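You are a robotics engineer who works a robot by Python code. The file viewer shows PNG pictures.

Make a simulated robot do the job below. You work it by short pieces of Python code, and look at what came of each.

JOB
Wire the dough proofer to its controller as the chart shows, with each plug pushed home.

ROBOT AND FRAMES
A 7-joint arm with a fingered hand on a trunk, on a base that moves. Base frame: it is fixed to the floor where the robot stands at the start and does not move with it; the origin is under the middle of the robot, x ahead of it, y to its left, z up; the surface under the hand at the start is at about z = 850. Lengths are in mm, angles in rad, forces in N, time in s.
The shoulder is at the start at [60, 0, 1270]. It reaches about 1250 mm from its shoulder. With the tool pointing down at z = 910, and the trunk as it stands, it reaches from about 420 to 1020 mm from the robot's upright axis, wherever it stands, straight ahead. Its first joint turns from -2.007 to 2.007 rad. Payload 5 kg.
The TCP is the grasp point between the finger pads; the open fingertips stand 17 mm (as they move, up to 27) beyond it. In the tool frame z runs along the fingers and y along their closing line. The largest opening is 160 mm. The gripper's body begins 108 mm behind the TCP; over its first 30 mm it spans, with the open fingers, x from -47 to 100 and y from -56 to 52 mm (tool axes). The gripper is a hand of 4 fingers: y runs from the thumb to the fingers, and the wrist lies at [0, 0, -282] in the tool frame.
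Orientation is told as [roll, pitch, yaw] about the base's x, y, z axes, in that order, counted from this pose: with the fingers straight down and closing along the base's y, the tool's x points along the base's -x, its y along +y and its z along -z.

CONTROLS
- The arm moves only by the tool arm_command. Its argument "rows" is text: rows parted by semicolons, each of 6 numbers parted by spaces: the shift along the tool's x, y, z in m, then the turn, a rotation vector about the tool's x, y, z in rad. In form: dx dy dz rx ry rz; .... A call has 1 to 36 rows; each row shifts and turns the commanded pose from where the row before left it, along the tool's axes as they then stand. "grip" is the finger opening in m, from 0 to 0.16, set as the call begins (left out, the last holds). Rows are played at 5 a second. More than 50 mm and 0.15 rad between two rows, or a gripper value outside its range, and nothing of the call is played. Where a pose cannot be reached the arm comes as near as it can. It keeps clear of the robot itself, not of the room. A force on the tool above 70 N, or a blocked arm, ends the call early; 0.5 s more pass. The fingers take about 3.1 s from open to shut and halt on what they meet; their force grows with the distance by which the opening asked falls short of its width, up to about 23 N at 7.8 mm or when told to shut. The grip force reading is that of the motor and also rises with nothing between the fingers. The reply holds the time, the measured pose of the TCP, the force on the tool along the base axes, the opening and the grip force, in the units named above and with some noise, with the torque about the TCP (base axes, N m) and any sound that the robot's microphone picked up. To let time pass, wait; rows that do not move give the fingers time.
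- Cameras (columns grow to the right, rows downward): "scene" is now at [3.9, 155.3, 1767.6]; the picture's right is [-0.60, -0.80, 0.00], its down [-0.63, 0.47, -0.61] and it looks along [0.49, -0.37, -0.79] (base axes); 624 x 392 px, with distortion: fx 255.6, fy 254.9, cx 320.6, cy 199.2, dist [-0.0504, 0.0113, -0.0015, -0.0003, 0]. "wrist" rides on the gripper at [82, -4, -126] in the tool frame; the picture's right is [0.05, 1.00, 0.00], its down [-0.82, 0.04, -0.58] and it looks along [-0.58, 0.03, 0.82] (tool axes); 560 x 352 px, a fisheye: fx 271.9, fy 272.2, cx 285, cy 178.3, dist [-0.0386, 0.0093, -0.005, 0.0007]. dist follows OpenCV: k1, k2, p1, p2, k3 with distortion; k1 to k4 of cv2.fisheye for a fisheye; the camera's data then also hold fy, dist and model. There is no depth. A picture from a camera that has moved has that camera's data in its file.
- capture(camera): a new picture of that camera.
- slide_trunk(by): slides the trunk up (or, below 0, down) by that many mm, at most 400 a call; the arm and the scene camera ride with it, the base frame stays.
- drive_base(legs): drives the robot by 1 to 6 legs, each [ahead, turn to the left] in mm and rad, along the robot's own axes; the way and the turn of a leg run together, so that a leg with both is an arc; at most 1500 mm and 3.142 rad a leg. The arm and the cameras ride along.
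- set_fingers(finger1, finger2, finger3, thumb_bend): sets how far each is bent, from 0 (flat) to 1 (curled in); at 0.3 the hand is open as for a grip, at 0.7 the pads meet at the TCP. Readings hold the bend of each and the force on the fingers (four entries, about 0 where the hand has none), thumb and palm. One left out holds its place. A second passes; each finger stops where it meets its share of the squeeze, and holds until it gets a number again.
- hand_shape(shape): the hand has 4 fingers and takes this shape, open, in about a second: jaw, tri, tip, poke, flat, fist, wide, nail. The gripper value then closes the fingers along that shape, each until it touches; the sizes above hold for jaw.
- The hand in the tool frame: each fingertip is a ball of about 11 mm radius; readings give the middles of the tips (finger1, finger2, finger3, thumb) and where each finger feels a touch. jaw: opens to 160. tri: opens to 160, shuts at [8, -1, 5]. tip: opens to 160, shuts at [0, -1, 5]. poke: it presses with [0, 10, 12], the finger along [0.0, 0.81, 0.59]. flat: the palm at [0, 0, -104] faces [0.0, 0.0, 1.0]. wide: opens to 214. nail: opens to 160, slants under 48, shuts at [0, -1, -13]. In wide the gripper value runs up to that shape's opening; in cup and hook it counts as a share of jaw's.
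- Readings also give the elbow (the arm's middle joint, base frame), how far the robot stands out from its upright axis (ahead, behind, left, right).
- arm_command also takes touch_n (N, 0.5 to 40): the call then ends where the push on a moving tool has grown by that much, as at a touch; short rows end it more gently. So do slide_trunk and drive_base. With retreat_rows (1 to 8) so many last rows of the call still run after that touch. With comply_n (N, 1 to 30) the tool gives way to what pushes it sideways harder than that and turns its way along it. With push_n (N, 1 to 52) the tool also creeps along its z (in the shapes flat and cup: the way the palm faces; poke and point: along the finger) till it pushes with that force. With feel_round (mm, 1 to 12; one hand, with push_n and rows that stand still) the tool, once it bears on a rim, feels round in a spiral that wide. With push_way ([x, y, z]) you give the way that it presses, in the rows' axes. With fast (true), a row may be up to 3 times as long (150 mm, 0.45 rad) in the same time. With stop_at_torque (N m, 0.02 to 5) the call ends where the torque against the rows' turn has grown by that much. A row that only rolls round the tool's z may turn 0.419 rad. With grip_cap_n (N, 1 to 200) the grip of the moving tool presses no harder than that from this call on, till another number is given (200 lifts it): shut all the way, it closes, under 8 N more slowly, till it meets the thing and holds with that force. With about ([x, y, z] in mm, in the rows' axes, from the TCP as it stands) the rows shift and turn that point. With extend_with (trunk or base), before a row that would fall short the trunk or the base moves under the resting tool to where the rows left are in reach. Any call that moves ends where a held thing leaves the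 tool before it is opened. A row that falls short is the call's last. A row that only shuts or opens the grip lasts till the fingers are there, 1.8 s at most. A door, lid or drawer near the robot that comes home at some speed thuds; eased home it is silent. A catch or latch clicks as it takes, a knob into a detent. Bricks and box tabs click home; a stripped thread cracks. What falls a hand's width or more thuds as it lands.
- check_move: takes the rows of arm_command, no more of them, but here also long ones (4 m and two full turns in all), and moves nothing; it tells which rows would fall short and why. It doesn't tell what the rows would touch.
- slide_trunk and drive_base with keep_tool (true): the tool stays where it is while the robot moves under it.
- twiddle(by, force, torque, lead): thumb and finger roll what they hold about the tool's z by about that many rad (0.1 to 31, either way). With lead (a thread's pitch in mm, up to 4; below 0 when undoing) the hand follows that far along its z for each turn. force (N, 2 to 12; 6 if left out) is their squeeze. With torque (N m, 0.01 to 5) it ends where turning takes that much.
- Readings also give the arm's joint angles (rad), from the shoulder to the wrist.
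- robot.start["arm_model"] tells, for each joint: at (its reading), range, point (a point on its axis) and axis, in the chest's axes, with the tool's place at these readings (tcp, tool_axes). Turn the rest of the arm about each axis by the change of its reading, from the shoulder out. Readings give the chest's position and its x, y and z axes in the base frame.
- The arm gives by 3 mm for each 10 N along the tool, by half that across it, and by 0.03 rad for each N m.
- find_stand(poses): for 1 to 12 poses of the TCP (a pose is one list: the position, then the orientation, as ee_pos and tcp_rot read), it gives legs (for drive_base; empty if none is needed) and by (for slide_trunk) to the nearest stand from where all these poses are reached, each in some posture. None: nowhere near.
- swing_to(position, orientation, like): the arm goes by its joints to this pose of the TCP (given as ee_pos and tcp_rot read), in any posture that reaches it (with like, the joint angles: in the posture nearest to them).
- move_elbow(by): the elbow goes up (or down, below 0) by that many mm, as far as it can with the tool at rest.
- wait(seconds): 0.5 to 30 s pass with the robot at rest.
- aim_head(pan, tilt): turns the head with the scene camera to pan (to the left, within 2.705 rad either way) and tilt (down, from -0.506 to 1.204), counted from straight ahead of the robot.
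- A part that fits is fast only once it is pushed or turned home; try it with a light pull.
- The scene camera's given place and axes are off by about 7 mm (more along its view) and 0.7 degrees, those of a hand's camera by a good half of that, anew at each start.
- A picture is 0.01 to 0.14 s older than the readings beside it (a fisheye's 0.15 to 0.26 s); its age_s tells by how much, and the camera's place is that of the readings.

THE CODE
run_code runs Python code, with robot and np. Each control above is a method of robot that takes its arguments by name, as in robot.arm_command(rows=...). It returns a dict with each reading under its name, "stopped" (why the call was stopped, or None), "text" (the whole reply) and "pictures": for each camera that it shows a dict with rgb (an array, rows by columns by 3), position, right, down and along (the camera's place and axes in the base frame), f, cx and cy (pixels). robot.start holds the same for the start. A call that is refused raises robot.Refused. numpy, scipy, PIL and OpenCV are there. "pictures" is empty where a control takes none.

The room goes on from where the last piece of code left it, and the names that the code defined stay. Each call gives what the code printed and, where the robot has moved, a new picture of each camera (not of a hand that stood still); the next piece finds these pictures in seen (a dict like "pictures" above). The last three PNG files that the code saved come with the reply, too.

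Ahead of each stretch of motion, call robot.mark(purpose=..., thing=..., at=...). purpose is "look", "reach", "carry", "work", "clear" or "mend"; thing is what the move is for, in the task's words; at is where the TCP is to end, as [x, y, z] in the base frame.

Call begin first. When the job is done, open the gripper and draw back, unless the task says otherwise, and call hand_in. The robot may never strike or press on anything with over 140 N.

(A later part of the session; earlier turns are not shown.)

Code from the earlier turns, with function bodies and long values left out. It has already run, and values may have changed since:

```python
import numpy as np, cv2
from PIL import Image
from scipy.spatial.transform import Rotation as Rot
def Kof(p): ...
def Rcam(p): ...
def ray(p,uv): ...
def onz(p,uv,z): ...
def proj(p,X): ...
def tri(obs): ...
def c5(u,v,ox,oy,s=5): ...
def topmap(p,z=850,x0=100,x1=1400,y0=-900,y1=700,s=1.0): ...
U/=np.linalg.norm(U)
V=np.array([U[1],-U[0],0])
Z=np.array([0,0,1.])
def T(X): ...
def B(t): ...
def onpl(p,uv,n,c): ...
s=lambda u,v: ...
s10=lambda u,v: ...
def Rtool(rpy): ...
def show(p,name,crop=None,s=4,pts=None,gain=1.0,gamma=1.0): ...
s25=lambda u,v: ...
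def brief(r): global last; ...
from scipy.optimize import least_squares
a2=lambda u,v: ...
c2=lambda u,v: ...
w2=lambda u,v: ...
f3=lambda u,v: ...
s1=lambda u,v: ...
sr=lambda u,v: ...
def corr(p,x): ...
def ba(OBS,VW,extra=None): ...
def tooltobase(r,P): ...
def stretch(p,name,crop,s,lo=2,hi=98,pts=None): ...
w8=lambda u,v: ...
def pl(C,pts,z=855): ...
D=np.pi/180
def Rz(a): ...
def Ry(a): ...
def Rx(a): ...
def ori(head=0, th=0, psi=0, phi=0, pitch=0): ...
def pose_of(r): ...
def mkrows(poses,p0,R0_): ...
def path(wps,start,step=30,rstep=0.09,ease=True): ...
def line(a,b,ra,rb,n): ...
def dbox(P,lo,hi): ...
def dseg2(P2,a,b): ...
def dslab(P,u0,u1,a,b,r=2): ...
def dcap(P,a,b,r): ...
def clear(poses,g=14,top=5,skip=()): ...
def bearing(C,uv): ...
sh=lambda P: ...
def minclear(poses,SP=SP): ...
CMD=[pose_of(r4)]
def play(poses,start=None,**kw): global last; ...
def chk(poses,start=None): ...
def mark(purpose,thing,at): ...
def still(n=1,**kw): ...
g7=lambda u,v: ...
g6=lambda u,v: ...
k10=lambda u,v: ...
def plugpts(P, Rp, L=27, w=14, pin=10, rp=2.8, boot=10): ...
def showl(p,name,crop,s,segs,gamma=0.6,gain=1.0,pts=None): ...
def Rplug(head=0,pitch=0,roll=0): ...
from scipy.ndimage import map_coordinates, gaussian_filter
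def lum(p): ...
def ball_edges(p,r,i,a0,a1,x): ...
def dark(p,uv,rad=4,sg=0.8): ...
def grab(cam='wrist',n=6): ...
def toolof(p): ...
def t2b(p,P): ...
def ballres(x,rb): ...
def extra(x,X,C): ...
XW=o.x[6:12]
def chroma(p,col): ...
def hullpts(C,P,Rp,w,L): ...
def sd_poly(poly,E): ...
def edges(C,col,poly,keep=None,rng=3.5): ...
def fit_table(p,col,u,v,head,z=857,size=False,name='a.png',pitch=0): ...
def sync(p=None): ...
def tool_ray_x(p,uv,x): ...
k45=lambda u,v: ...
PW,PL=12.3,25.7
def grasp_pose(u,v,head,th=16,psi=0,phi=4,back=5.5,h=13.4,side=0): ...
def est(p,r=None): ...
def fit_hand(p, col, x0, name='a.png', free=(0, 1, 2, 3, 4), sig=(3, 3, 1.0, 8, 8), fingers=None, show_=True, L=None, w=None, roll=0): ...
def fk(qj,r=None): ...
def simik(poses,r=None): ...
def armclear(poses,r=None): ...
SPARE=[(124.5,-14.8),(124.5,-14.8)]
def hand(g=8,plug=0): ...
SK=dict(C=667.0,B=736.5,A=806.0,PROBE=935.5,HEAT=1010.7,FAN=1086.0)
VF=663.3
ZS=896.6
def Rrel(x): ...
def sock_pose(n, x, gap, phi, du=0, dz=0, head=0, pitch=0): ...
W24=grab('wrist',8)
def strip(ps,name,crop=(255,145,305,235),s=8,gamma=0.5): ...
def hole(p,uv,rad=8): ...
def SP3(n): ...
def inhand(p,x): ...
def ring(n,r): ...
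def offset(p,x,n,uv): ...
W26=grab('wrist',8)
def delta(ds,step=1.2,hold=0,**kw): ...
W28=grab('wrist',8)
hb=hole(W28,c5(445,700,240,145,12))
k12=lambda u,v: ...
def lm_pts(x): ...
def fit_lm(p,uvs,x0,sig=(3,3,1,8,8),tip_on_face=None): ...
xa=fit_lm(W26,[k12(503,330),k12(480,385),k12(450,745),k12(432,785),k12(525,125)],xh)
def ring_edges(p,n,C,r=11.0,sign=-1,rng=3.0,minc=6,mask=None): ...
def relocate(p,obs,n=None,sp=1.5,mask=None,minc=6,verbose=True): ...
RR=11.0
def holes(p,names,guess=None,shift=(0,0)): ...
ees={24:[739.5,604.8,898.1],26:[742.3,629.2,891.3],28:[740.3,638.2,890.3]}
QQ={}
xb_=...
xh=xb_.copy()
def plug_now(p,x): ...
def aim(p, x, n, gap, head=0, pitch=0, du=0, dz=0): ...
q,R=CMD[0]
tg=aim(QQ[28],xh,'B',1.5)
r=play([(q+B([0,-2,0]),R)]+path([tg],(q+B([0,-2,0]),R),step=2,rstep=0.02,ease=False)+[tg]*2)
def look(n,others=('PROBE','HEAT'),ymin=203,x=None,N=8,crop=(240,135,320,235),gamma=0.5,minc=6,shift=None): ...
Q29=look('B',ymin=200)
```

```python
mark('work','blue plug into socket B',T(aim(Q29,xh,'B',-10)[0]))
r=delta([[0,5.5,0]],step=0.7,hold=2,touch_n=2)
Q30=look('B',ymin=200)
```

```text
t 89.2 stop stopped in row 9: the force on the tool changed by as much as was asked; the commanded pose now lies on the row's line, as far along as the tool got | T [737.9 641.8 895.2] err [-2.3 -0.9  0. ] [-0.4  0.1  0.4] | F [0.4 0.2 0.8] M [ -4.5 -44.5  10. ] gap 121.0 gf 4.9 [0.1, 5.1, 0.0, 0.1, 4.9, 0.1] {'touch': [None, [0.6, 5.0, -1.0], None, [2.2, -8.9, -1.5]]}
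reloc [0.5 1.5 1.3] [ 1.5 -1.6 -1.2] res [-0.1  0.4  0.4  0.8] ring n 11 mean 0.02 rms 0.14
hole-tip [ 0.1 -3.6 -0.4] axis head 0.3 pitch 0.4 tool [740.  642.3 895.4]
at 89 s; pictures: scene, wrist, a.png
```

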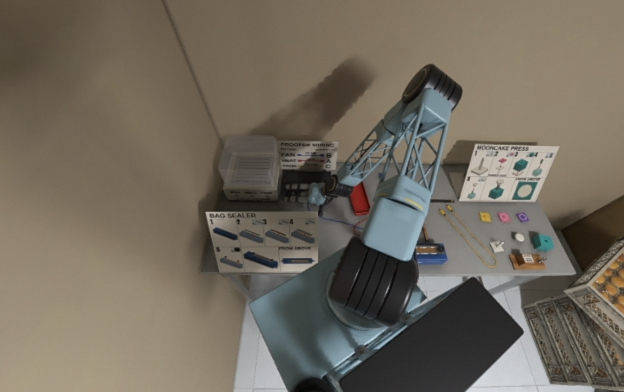

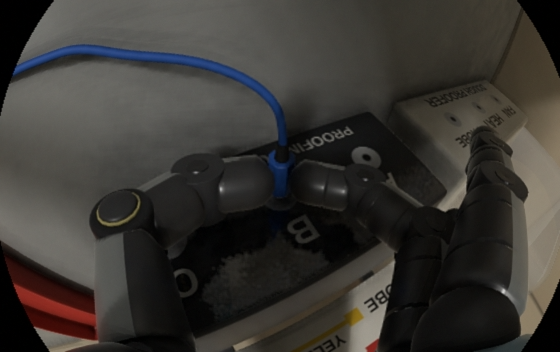

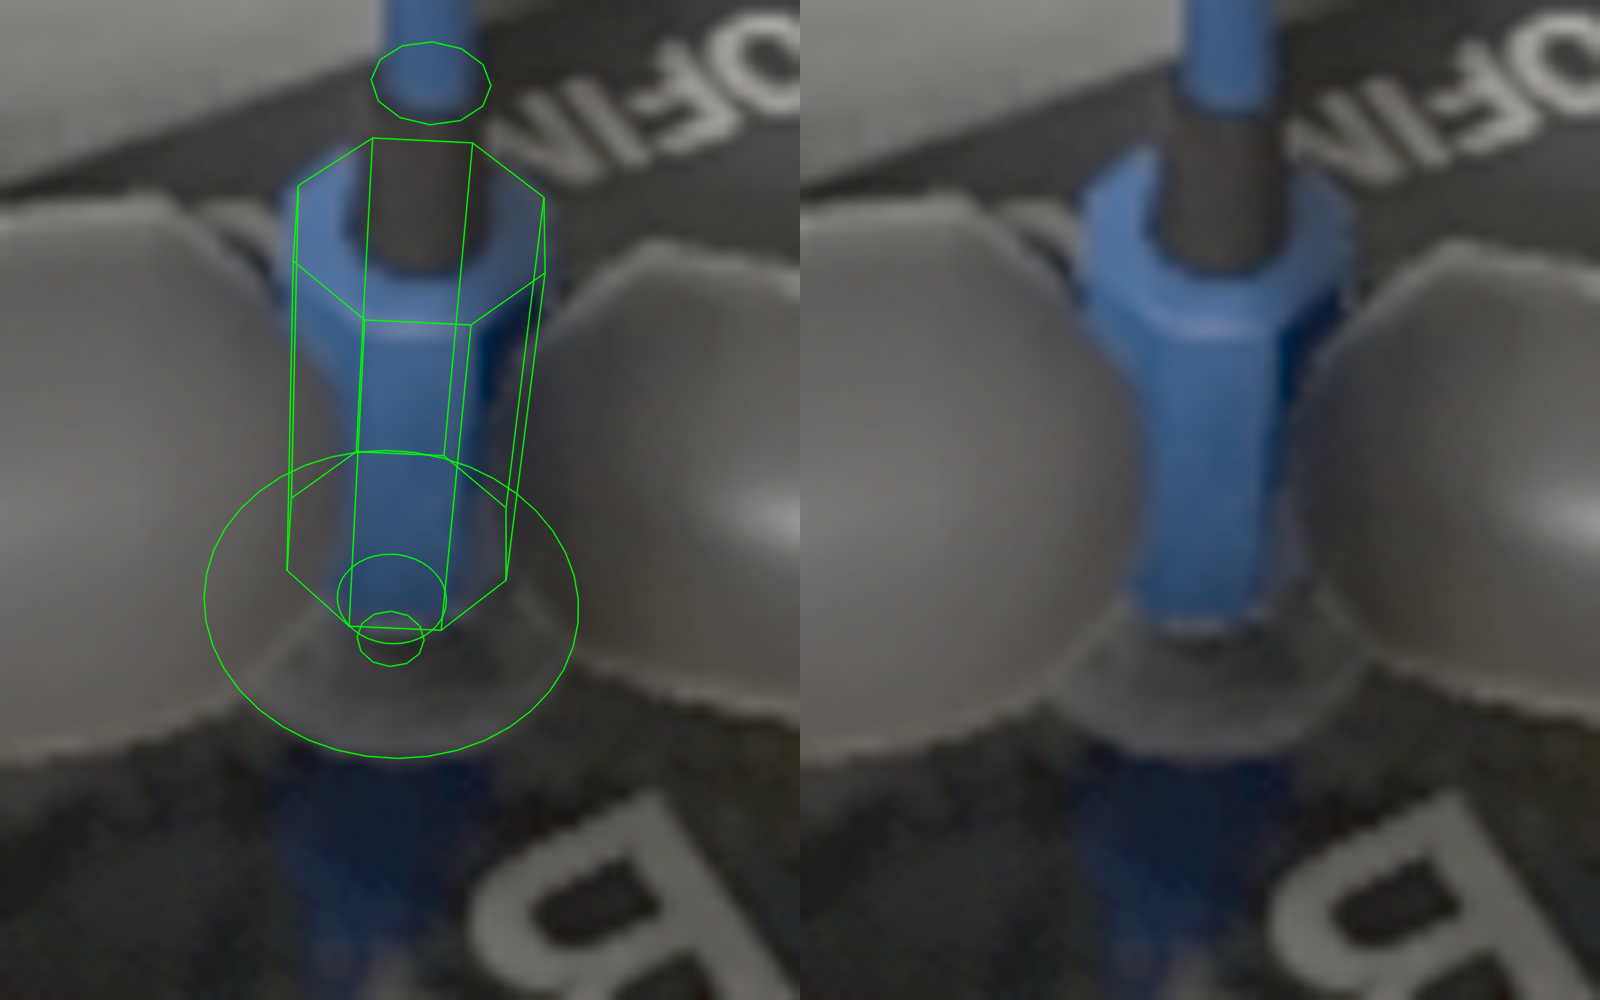

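```python
r=delta([[0,3.5,0]],step=0.8,hold=3,touch_n=9)
Q31=look('B',ymin=197,others=('PROBE','HEAT','FAN'))
```

```text
t 91.0 stop None | T [738.7 642.9 894.8] err [ 0.7 -2.3 -0.4] [0.1 0.  0. ] | F [-0.2 -0.8 -0.4] M [-20.   24.5  10. ] gap 121.2 gf 4.3 [0.1, 4.3, 0.0, 0.0, 4.3, 0.1] {'touch': [None, [2.1, 4.7, -1.8], None, [4.2, -8.1, -2.0]]}
reloc [1.2 0.7 0.6] [ 1.1 -1.  -0.9] res [-0.1  0.3  0.6  0.7 -0.2 -0. ] ring n 13 mean 0.00 rms 0.10
hole-tip [ 0.2 -5.9 -0.2] axis head 0.3 pitch 0.3 tool [740.  644.5 895.3]
at 91 s; pictures: scene, wrist, a.png
```

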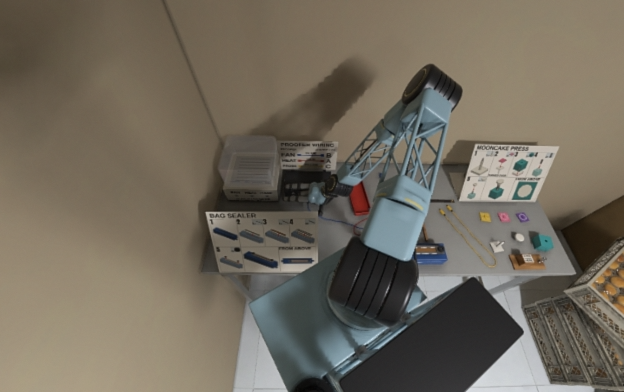

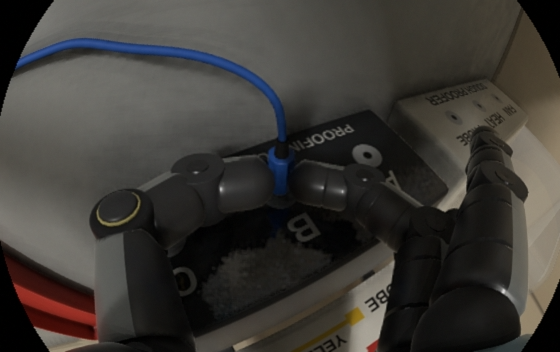

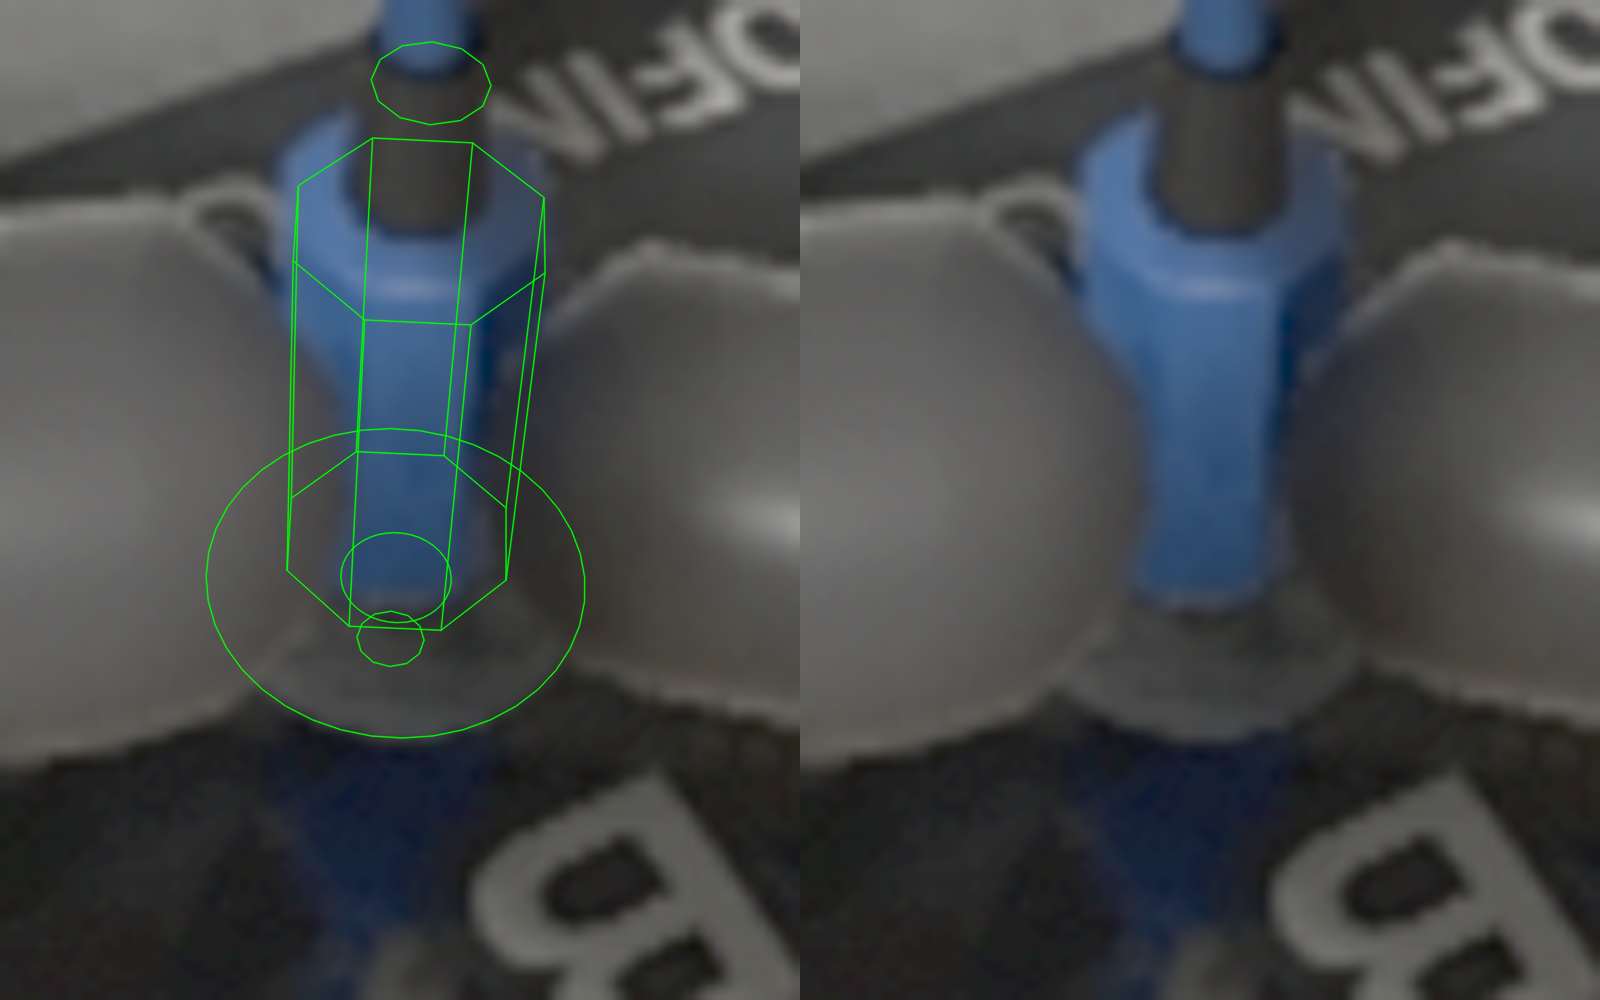

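```python
xh=fit_lm(Q31,[c5(418,237,240,135,10),c5(412,288,240,135,10),c5(400,597,240,135,10),None,c5(428,75,240,135,10)],[12.6,-2.3,-6.9,0,16],sig=(5,3,0.7,8,2))
print(T(plug_now(Q31,xh)[0]))
mark('mend','blue plug: shift the hold to its rear',T(CMD[0][0])+[0,-18,-6])
r=still(4,grip=0.0105);print(r['fingertips'],r['bend'],r['shape'])
Q32=look('B',ymin=197,others=('PROBE','HEAT','FAN'))
```

```text
lm [12.52, -2.69, -6.92, -0.5, 16.41] +- [0.5 0.1 0.7 0.6 0.8] res [-0.1  0.6  0.4 -0.5 -0.1 -0.  -0.2 -0.1]
[736.6 666.3 896.8]
t 92.8 stop None | T [738.7 643.  894.7] err [ 0.8 -2.2 -0.5] [0.1 0.  0. ] | F [-0.1 -0.1 -0.1] M [19.1 11.6  0. ] gap 9.3 gf 0.1 [0.0, 0.1, 0.0, 0.0, 0.1, 0.0] {}
[[30.2, 116.2, -7.9], [-0.1, 14.2, -11.2], [-29.5, 119.2, -10.4], [-0.6, -18.8, -14.4]] [0.08, 0.73, 0.07, 0.58] nail
reloc [1.2 0.6 0.6] [ 1.3 -1.1 -1. ] res [-0.1  0.4  0.5  0.7 -0.2 -0. ] ring n 17 mean -0.01 rms 0.09
hole-tip [ 0.  -3.  -0.1] axis head 1.0 pitch 0.4 tool [739.9 644.5 895.2]
at 93 s; pictures: scene, wrist, a.png
```

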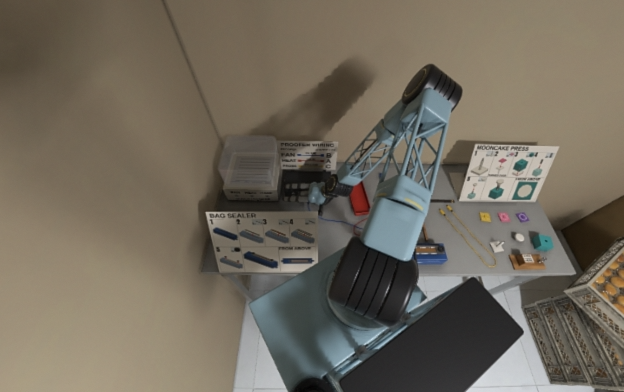

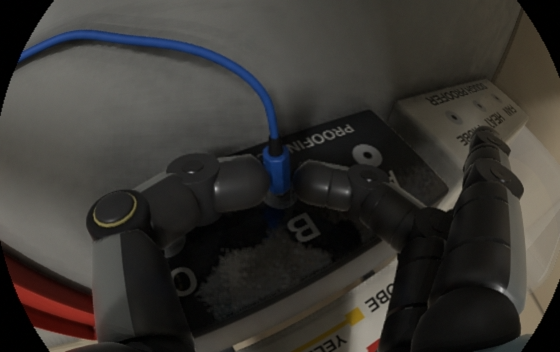

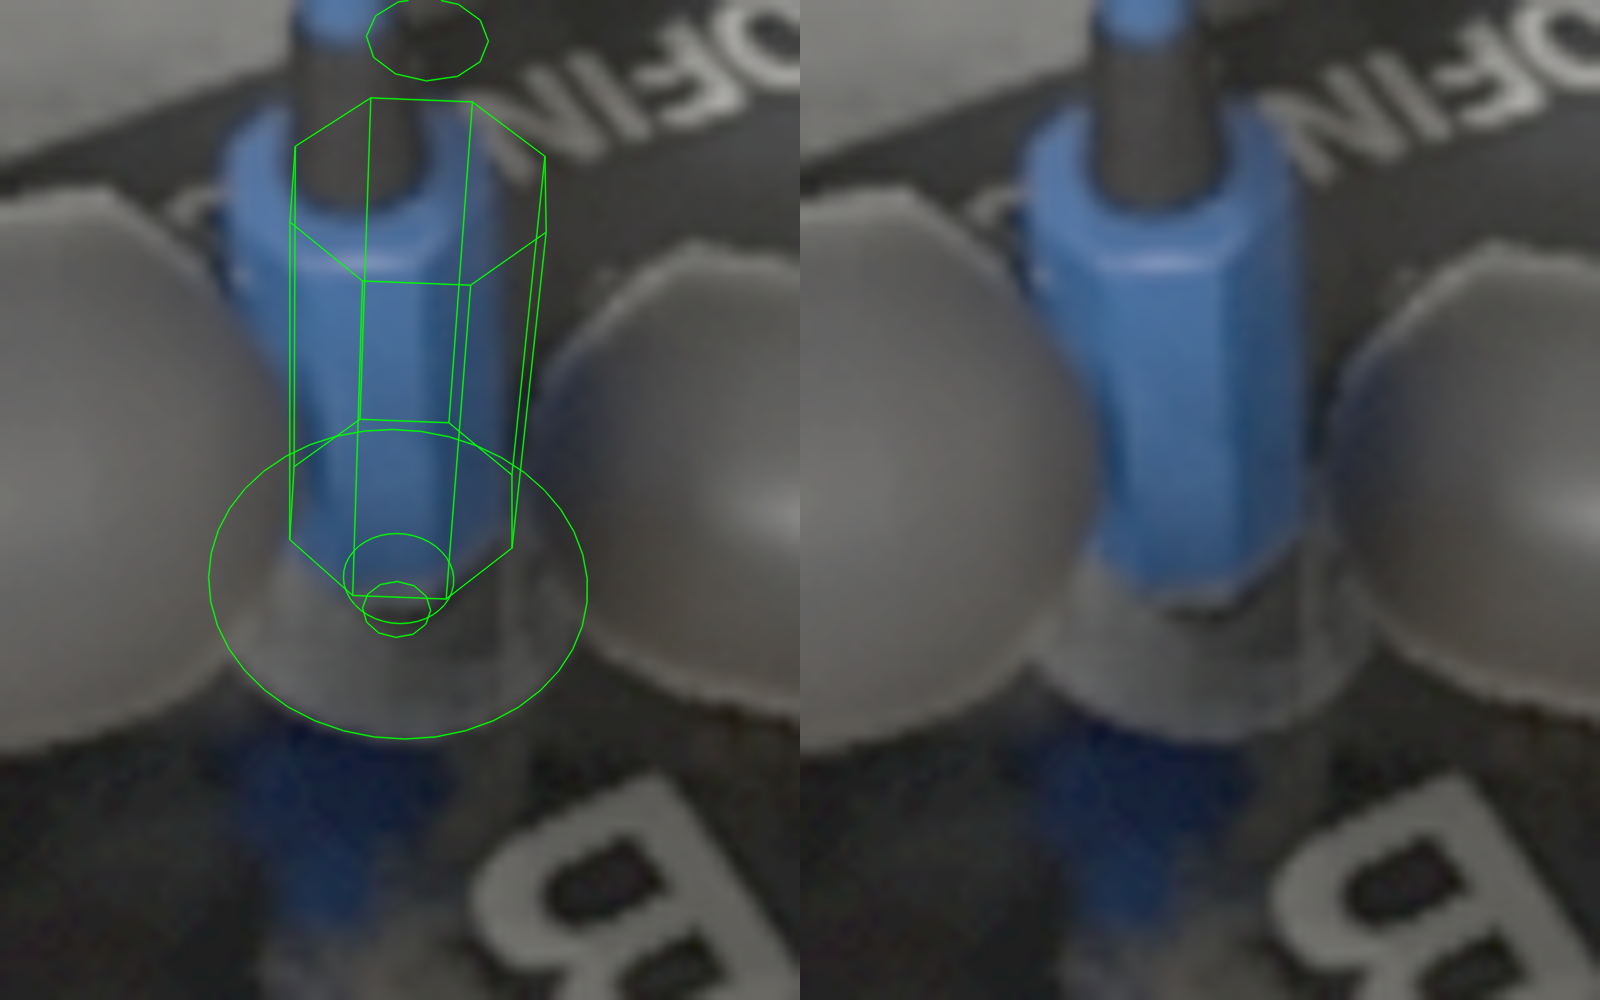

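```python
CMD[0]=toolof(Q32);q,R=CMD[0]
PC=np.array([0,-2.2,-13.0])     # middle between the pads in the nail pinch
def behind(n,R,depth,back=9.5,above=1.0):
    up=-R[:,2]-(-R[:,2]@V)*V;up/=np.linalg.norm(up)
    return B([SK[n],VF+depth-PL-10-back,ZS])+above*up-R@PC,R
tg=behind('B',R,3.0);print(T(tg[0]-q),clear([tg],g=19))
mid=(q+B([0,-13,0])+0.15*(tg[0]-q),R)
r=play([(q,R)]+path([mid,tg],CMD[0],step=4.5,ease=False)+[tg]*2,grip=0.019)
Q33=look('B',ymin=205,others=('PROBE','HEAT'),crop=(235,150,325,260))
```

```text
[  4.3 -19.8  -7.4] ['f3/ctrl 13@0', 'th/table 15@0', 'th/ctrl 30@0', 'f2/ctrl 31@0', 'palm/ctrl 31@0']
t 95.2 stop None | T [741.8 624.4 887.9] err [-2.4 -0.3  0.1] [ 0.  -0.1  0.1] | F [ 0.3 -0.3  0.3] M [-20.   24.5   0. ] gap 18.6 gf 0.1 [0.1, 0.0, 0.0, 0.1, 0.1, 0.1] {}
reloc [1.8 0.4 0.3] [ 0.8 -0.5 -2.3] res [-0.4  1.  -0.2  0.7] ring n 34 mean -0.04 rms 0.10
hole-tip [-3.2 16.8  6.8] axis head 0.9 pitch 0.5 tool [743.1 624.8 888.2]
at 95 s; pictures: scene, wrist, a.png
```

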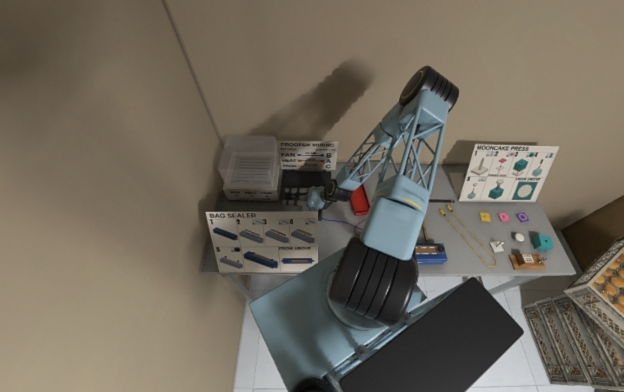

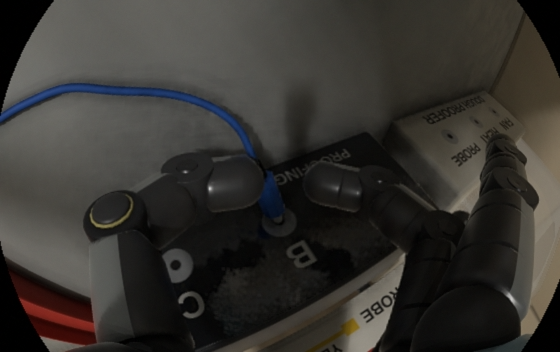

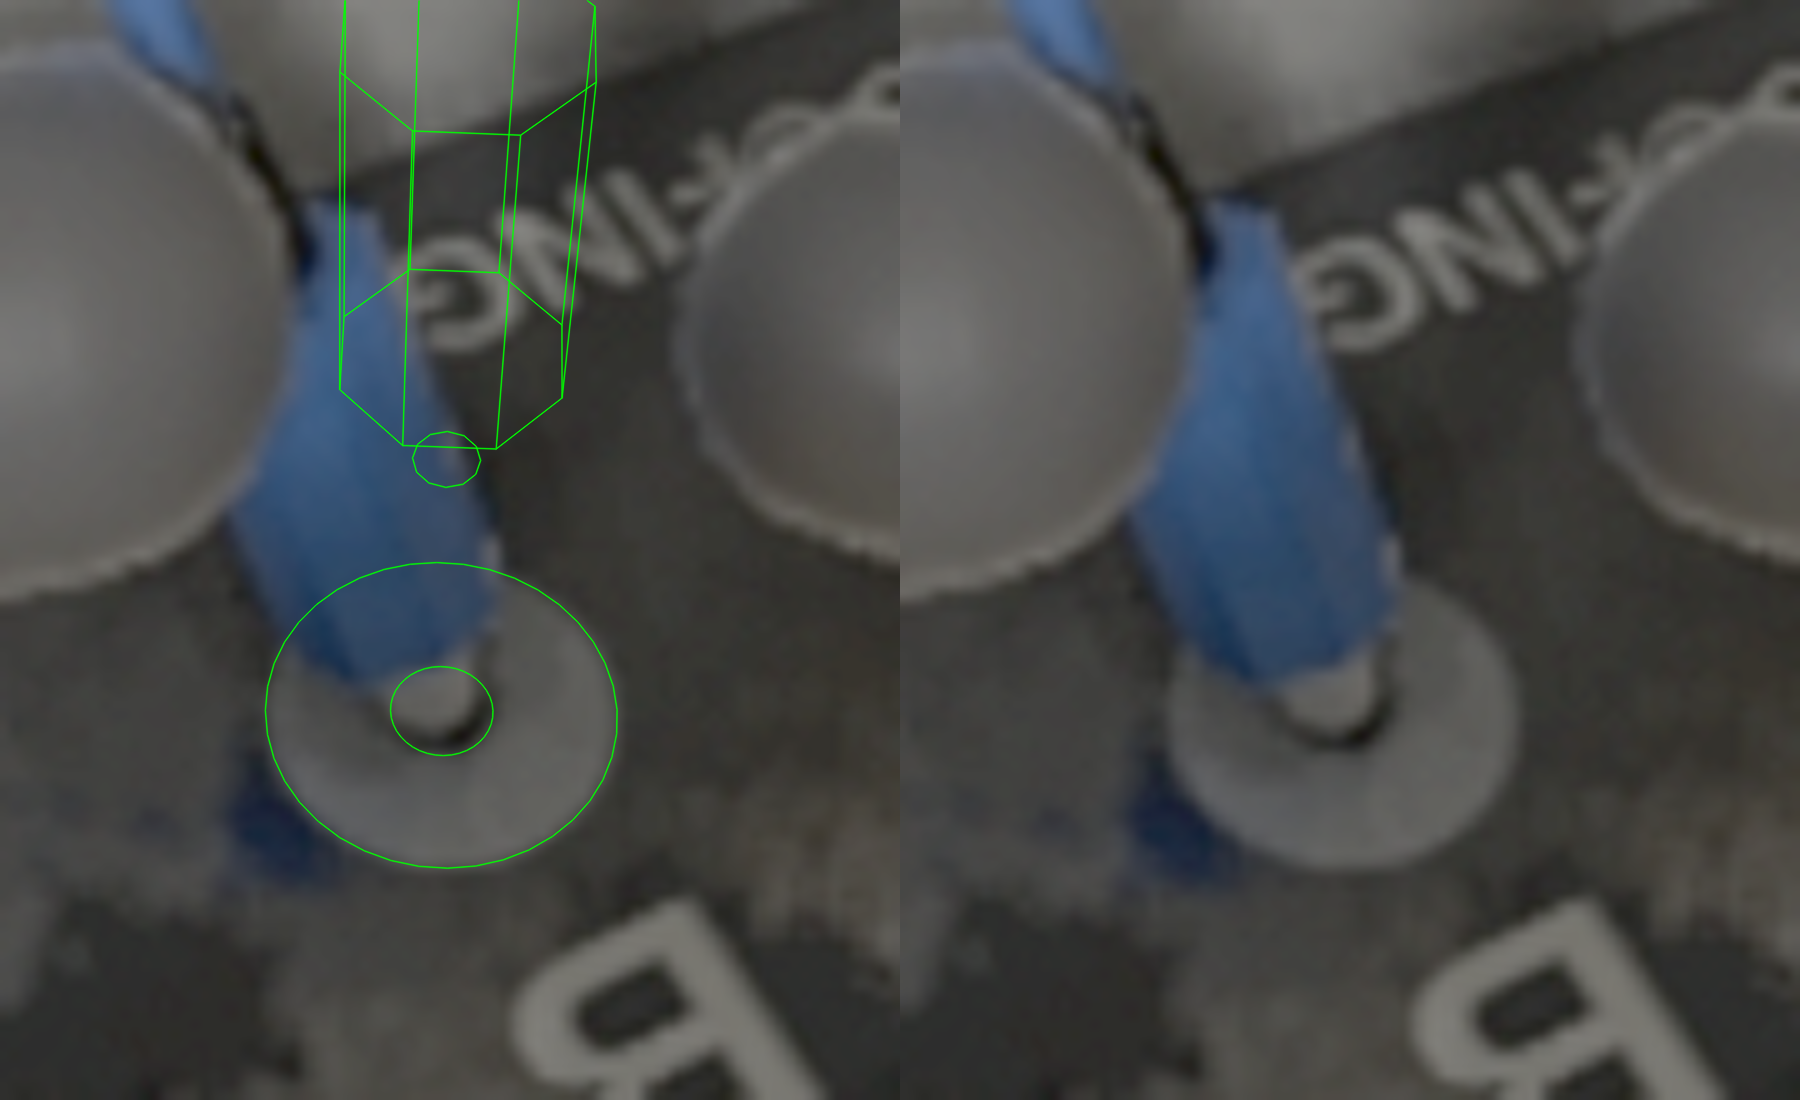

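```python
r=robot.wait(seconds=0.5);brief(r)
Q34=look('B',ymin=205,others=('PROBE','HEAT'),crop=(235,150,325,260))
k=lambda u,v:c5(u,v,235,150,10)
def fit_sock(Q,n,E,tipuv,x0,roll=30,name='b.png',crop=(235,150,325,260)):
    C=corr(Q,XW);E=np.array(E)
    def pose(x):
        Rp=Rplug(x[3],x[4],x[5]);c=SP3(n)+B(x[:3]);return c-(PL+7.25)*Rp[:,0],Rp,c
    def res(x):
        P_,Rp,c=pose(x);q,h=hullpts(C,P_,Rp,PW+0.3,PL)
        return np.r_[sd_poly(q[h],E)/0.5,(proj(C,c)-tipuv)/0.7,x[0]/0.4,x[2]/0.4,(x[1]-0)/2,(x[5]-roll)/10]
    o=least_squares(res,np.r_[x0,roll]);print(np.round(o.x,2).tolist(),np.sqrt(np.diag(np.linalg.inv(o.jac.T@o.jac))),o.fun)
    P_,Rp,c=pose(o.x);showl(C,name,np.array(crop),10,plugpts(P_,Rp,L=PL,w=PW,rp=2.0),gamma=0.5);return P_,Rp
E=[k(*e) for e in [(378,215),(405,290),(440,395),(470,480),(497,570),(490,625),(450,660),(400,680),(350,683),(300,645),(262,580),(232,515),(345,200)]]
P_,Rp=fit_sock(Q34,'B',E,k(433,697),[0,0,0,18,18])
q,R=toolof(Q34);print('rear T',T(P_),'in tool',R.T@(P_-q),R.T@Rp[:,0]*100,'boot end',R.T@(P_-10*Rp[:,0]-q))
```

```text
t 95.7 stop None | T [741.9 624.5 887.5] rpy [0.544, -0.249, -0.698] | F(T) [-0.3 -0.1 -0.8] M [0.0, 0.02, 0.0] gap 18.6 gf 0.0
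reloc [ 1.7 -0.   0.6] [ 0.7 -0.4 -2.7] res [-0.6  1.  -0.3  0.8] ring n 34 mean -0.05 rms 0.10
hole-tip [-3.  17.   6.9] axis head 0.9 pitch 0.5 tool [742.9 624.6 888.2]
[-0.45, -1.56, -0.32, 8.54, 26.55, 25.23] [0.2 0.9 0.3 1.  2.3 4.4] [ 0.5  0.4 -0.1 -0.3 -0.9 -0.1 -0.   0.5 -0.2 -1.2  0.7  1.2  0.3  0.4
  0.2 -1.1 -0.8 -0.8 -0.5]
rear T [731.7 632.6 881.6] in tool [ -7.6 -13.1   2.3] [-94.2  33.   -5.7] boot end [  1.9 -16.4   2.9]
at 96 s; pictures: scene, wrist, a.png, b.png
```

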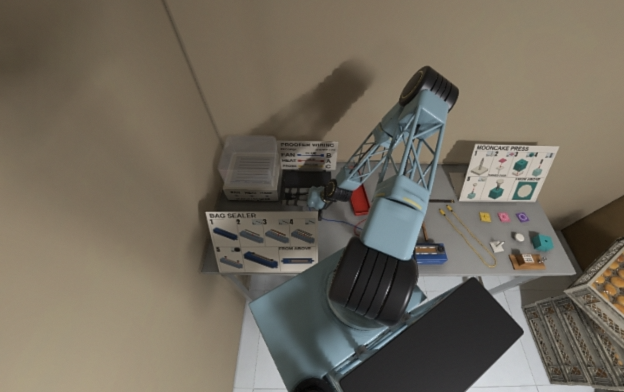

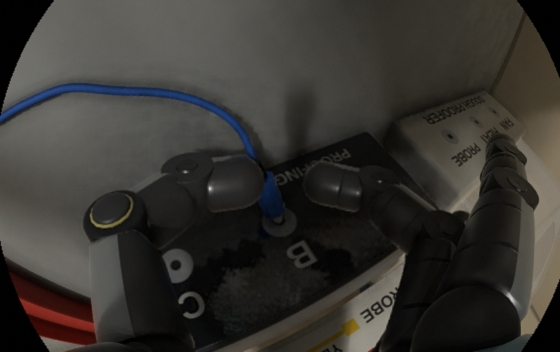

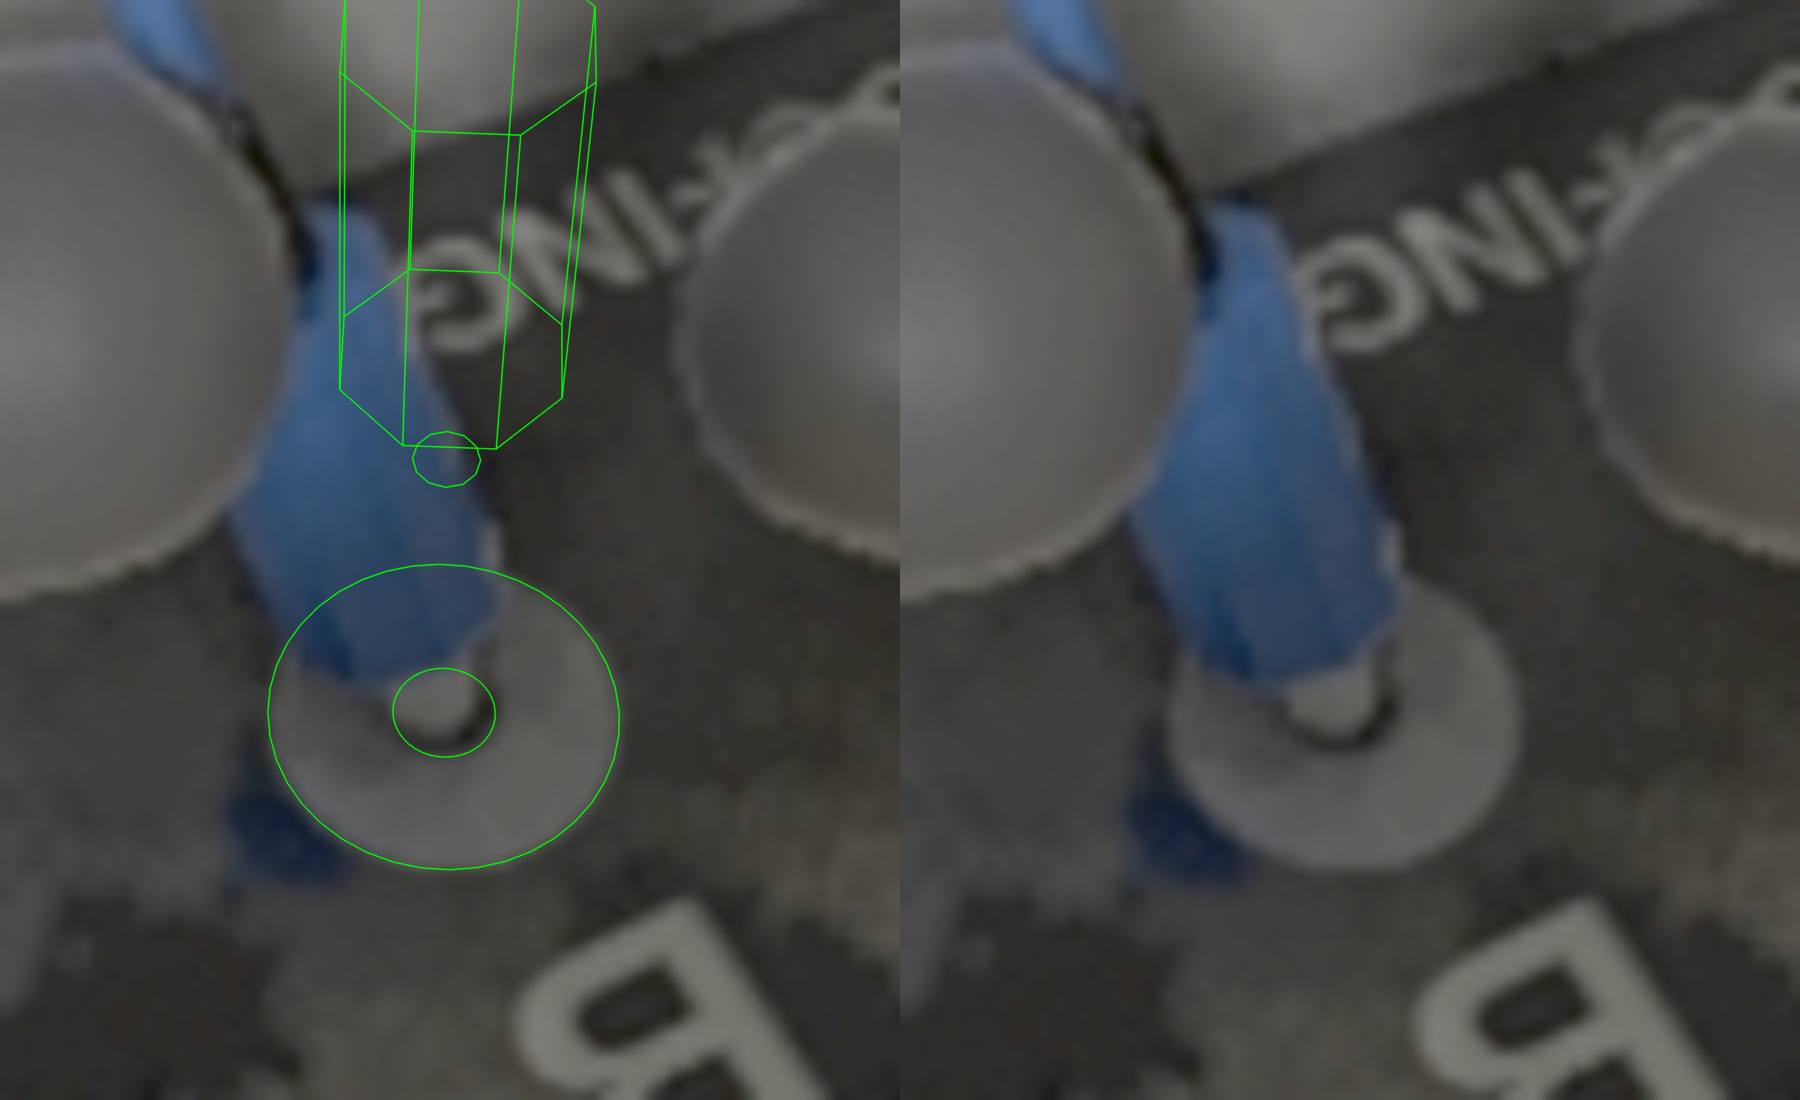

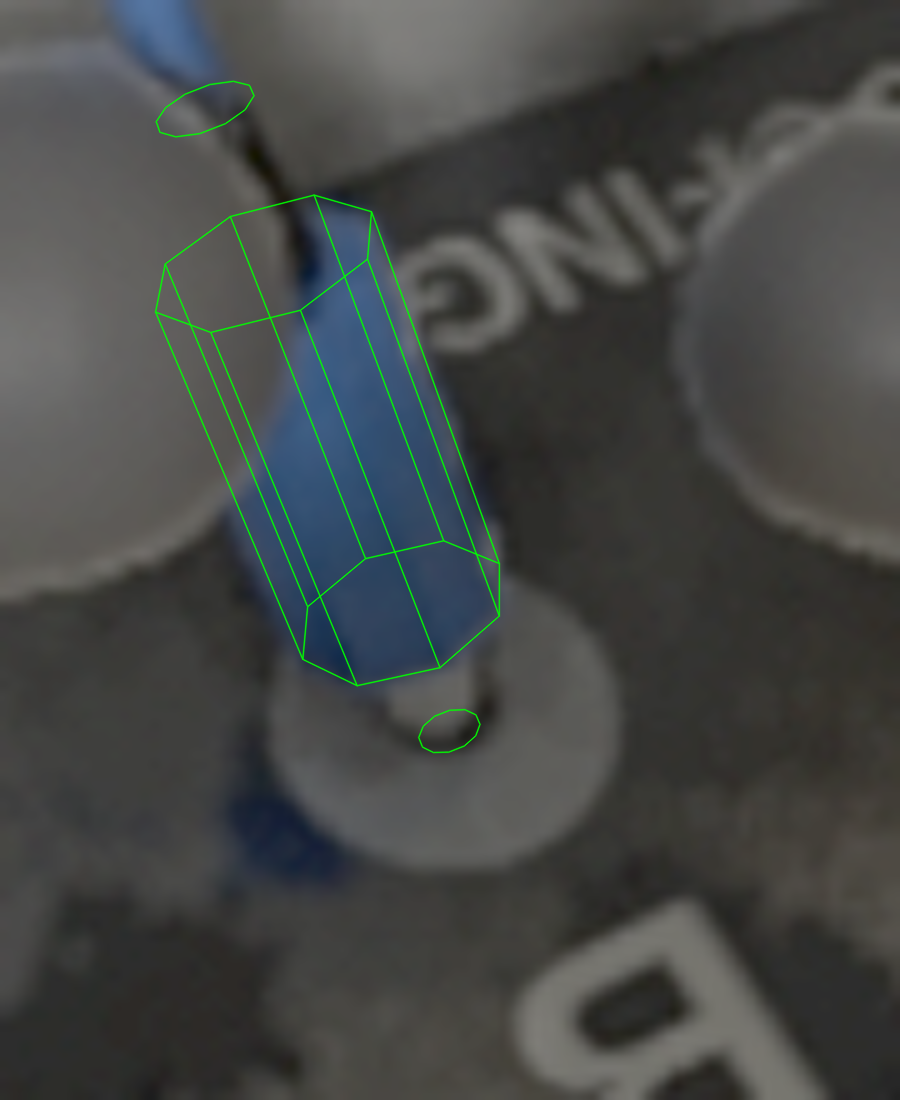

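```python
hp_=(8.5,26.5);Pr=P_.copy()
def air_grasp(Pr,head,pitch,th,phi,psi=0,back=5.0,above=0.0):
    Rp=Rplug(head,pitch,phi);R=Rp@Rrel([0,0,0,psi,th]).T
    return Pr+back*Rp[:,0]+above*Rp[:,2]-R@PC,R,Rp
for th,phi in [(4,22),(8,22),(8,18),(10,25)]:
    g,R,Rp=air_grasp(Pr,*hp_,th,phi)
    SPARE[:]=[(124.5,-14.8)]*2;c1=clear([(g,R)],g=22,top=4);SPARE[:]=[(110,-2),(106,-2)];c2=clear([(g,R)],g=8,top=2)
    x_=np.r_[R.T@(Pr-g),0,th];SPARE[:]=[(116,-8),(119,-10)]
    print(th,phi,c1,c2,armclear([(g,R)])[0],clear([sock_pose('B',x_,0,30)],g=8,top=3))
SPARE[:]=[(124.5,-14.8)]*2
```

```text
4 22 ['th/ctrl 1@0', 'th/table 9@0', 'f2/ctrl 22@0', 'palm/ctrl 22@0'] ['th/ctrl 3@0', 'th/table 11@0'] [('card', (37, 0)), ('lever', (51, 0)), ('chart', (184, 0))] ['f3/ctrl -6@0', 'palm/ctrl 5@0', 'th/ctrl 7@0']
8 22 ['th/ctrl 1@0', 'th/table 8@0', 'f2/ctrl 22@0', 'palm/ctrl 27@0'] ['th/ctrl 3@0', 'th/table 11@0'] [('card', (29, 0)), ('lever', (40, 0)), ('chart', (194, 0))] ['f3/ctrl -4@0', 'palm/ctrl 7@0', 'th/ctrl 8@0']
8 18 ['th/ctrl 3@0', 'th/table 11@0', 'f2/ctrl 21@0', 'wrist/card 23@0'] ['th/ctrl 5@0', 'th/table 13@0'] [('card', (13, 0)), ('lever', (48, 0)), ('chart', (197, 0))] ['f3/ctrl -4@0', 'palm/ctrl 7@0', 'th/ctrl 8@0']
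10 25 ['th/ctrl 1@0', 'th/table 6@0', 'f2/ctrl 22@0', 'palm/ctrl 26@0'] ['th/ctrl 3@0', 'th/table 9@0'] [('lever', (32, 0)), ('card', (40, 0)), ('chart', (199, 0))] ['f3/ctrl -3@0', 'th/ctrl 8@0', 'palm/ctrl 8@0']
at 96 s; pictures: none, as the robot has not moved
```

```python
g,Rg,Rp=air_grasp(Pr,*hp_,7,19,psi=-3,back=4.5)
CMD[0]=toolof(Q34);q,R=CMD[0]
pre=(g+19*Rp[:,2]-3*V,Rg)
pp=path([(q-5*R[:,2],R),pre],CMD[0],step=5,rstep=0.06)
print(len(pp),clear(pp+[(g,Rg)],g=21),armclear(pp))
# nail's distance from the hanging plug along the way
def dplug(poses,pts,P_,Rp):
    return [round(min(dseg2((np.array(pts)@R_.T+p_),P_-10*Rp[:,0],P_+PL*Rp[:,0])),1) for p_,R_ in poses]
print(dplug(pp,[[x,y,-2] for x in(-8,0,8) for y in (-13,-18,-24,11,16)],Pr,Rp))
```

```text
10 ['th/ctrl 5@10', 'th/table 10@10', 'f3/ctrl 15@0', 'f2/ctrl 21@10', 'wrist/card 23@9'] ([('card', (13, 9)), ('lever', (34, 9)), ('chart', (172, 0))], [0.8, 1.3, 0.3, 2.19, -0.31, -0.79, -1.68], array([ 478. ,  588.3, 1542.5]))
[np.float64(6.2), np.float64(9.1), np.float64(10.4), np.float64(11.3), np.float64(12.0), np.float64(12.1), np.float64(12.2), np.float64(12.4), np.float64(12.5), np.float64(12.6)]
at 96 s; pictures: none, as the robot has not moved
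```

```python
mark('mend','blue plug: grip anew as it hangs in socket B',T(g))
r=play(pp+[pre]*2,grip=0.0215);print(r['joint angles'],T(r['elbow']))
W35=grab('wrist',8);C=corr(W35,XW)
showl(C,'a.png',np.array((235,110,335,240)),9,plugpts(Pr,Rplug(*hp_,25),L=PL,w=PW,rp=2.0)+[ring('B',3.2),ring('B',11)],gamma=0.5)
```

```text
t 98.4 stop None | T [730.9 631.8 889.5] err [-1.2 -0.5 -0.6] [ 0.  -0.1 -0.1] | F [ 0.2 -0.4  0.5] M [-13.8  -3.1 -20. ] gap 20.2 gf 0.0 [0.0, 0.0, 0.0, 0.0, 0.0, 0.1] {}
[0.808, 1.302, 0.305, 2.192, -0.304, -0.791, -1.686] [ 474.6  588.8 1539.6]
at 98 s; pictures: scene, wrist, a.png
```

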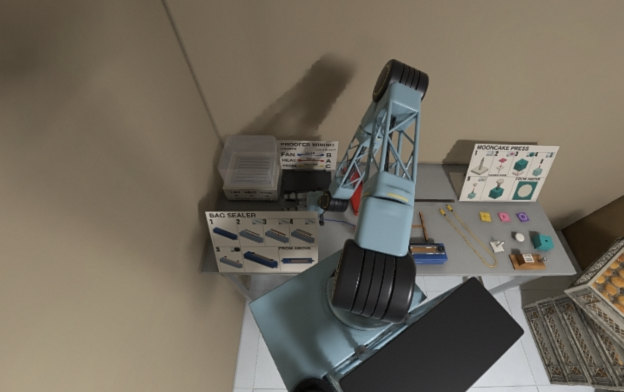

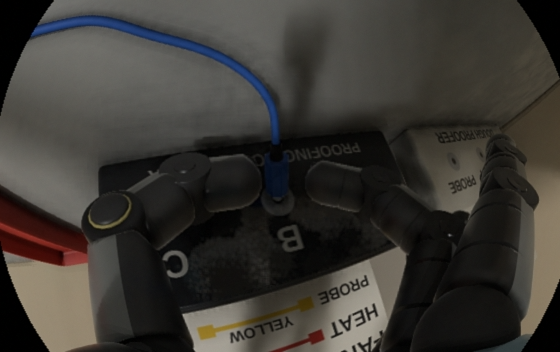

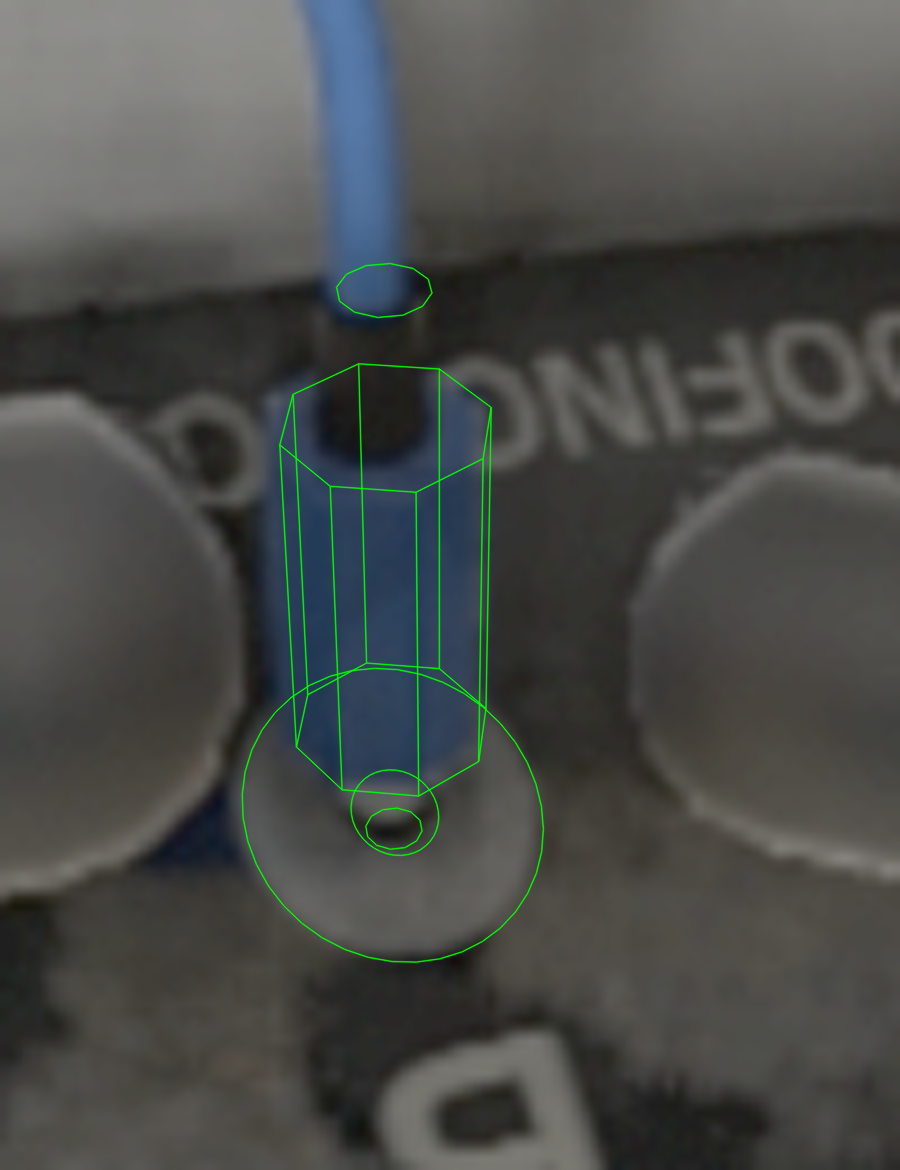

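```python
Q35=relocate(W35,{n:(v,0.5) for n,v in holes(W35,['PROBE']).items()},'B',mask=lambda m:m[1]>197)
k=lambda u,v:c5(u,v,235,110,9)
E=[k(*e) for e in [(262,410),(262,520),(268,620),(276,710),(310,765),(350,787),(410,789),(465,755),(483,660),(485,540),(482,410),(455,380),(290,380)]]
P_,Rp=fit_sock(Q35,'B',E,k(385,793),[0,0,0,8,24],roll=22,crop=(240,130,320,225))
Pr=P_;ax=T(Rp[:,0]);hp_=(np.arctan2(ax[0],ax[1])/D,np.arcsin(ax[2])/D);print(T(Pr),hp_)
```

```text
reloc [1.  1.1 0.4] [ 0.3 -0.5 -1.1] res [-1.4  1. ] ring n 24 mean -0.03 rms 0.13
[-0.32, -1.32, -0.18, 9.81, 26.04, 32.43] [0.3 0.9 0.3 0.9 1.6 5.2] [ 0.9  0.3  0.9  0.8 -0.5  0.2  0.3 -0.4  0.2  0.9  0.4  0.5 -0.6  0.2
  0.2 -0.8 -0.4 -0.7  1. ]
[731.1 632.8 882. ] (np.float64(9.806917344972163), np.float64(26.037781902633963))
at 98 s; pictures: b.png
```

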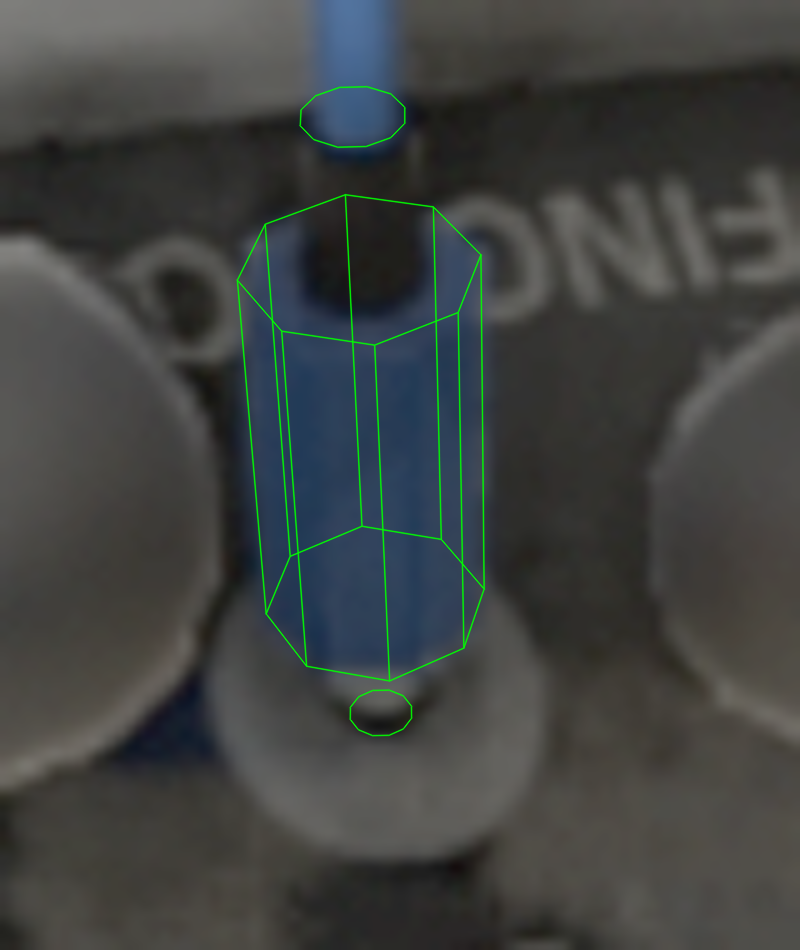

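```python
g,Rg,Rp=air_grasp(Pr,*hp_,7,19,psi=-3.5,back=5,above=0.3)
g=g-0.6*Rg[:,1]
CMD[0]=toolof(Q35)
pp=path([(g,Rg)],CMD[0],step=3.5,ease=False);print(clear(pp,g=21))
r=play(pp+[pp[-1]]*2,touch_n=3)
W36=grab('wrist',6)
showl(corr(W36,XW),'a.png',np.array((235,130,335,260)),9,plugpts(Pr,Rplug(*hp_,25),L=PL,w=PW,rp=2.0)+[ring('B',3.2),ring('B',11)],gamma=0.5)
```

```text
['th/ctrl 4@5', 'th/table 10@5', 'f2/ctrl 20@5', 'f3/ctrl 22@5', 'wrist/card 22@0']
t 100.2 stop None | T [735.2 642.7 875.7] err [-3.3 -0.1  1.1] [ 0.  -0.1  0.3] | F [-0.5  0.8  0.2] M [  8.5  -5.3 -20. ] gap 20.2 gf 0.1 [0.0, 0.1, 0.0, 0.0, 0.0, 0.0] {}
at 100 s; pictures: scene, wrist, a.png
```

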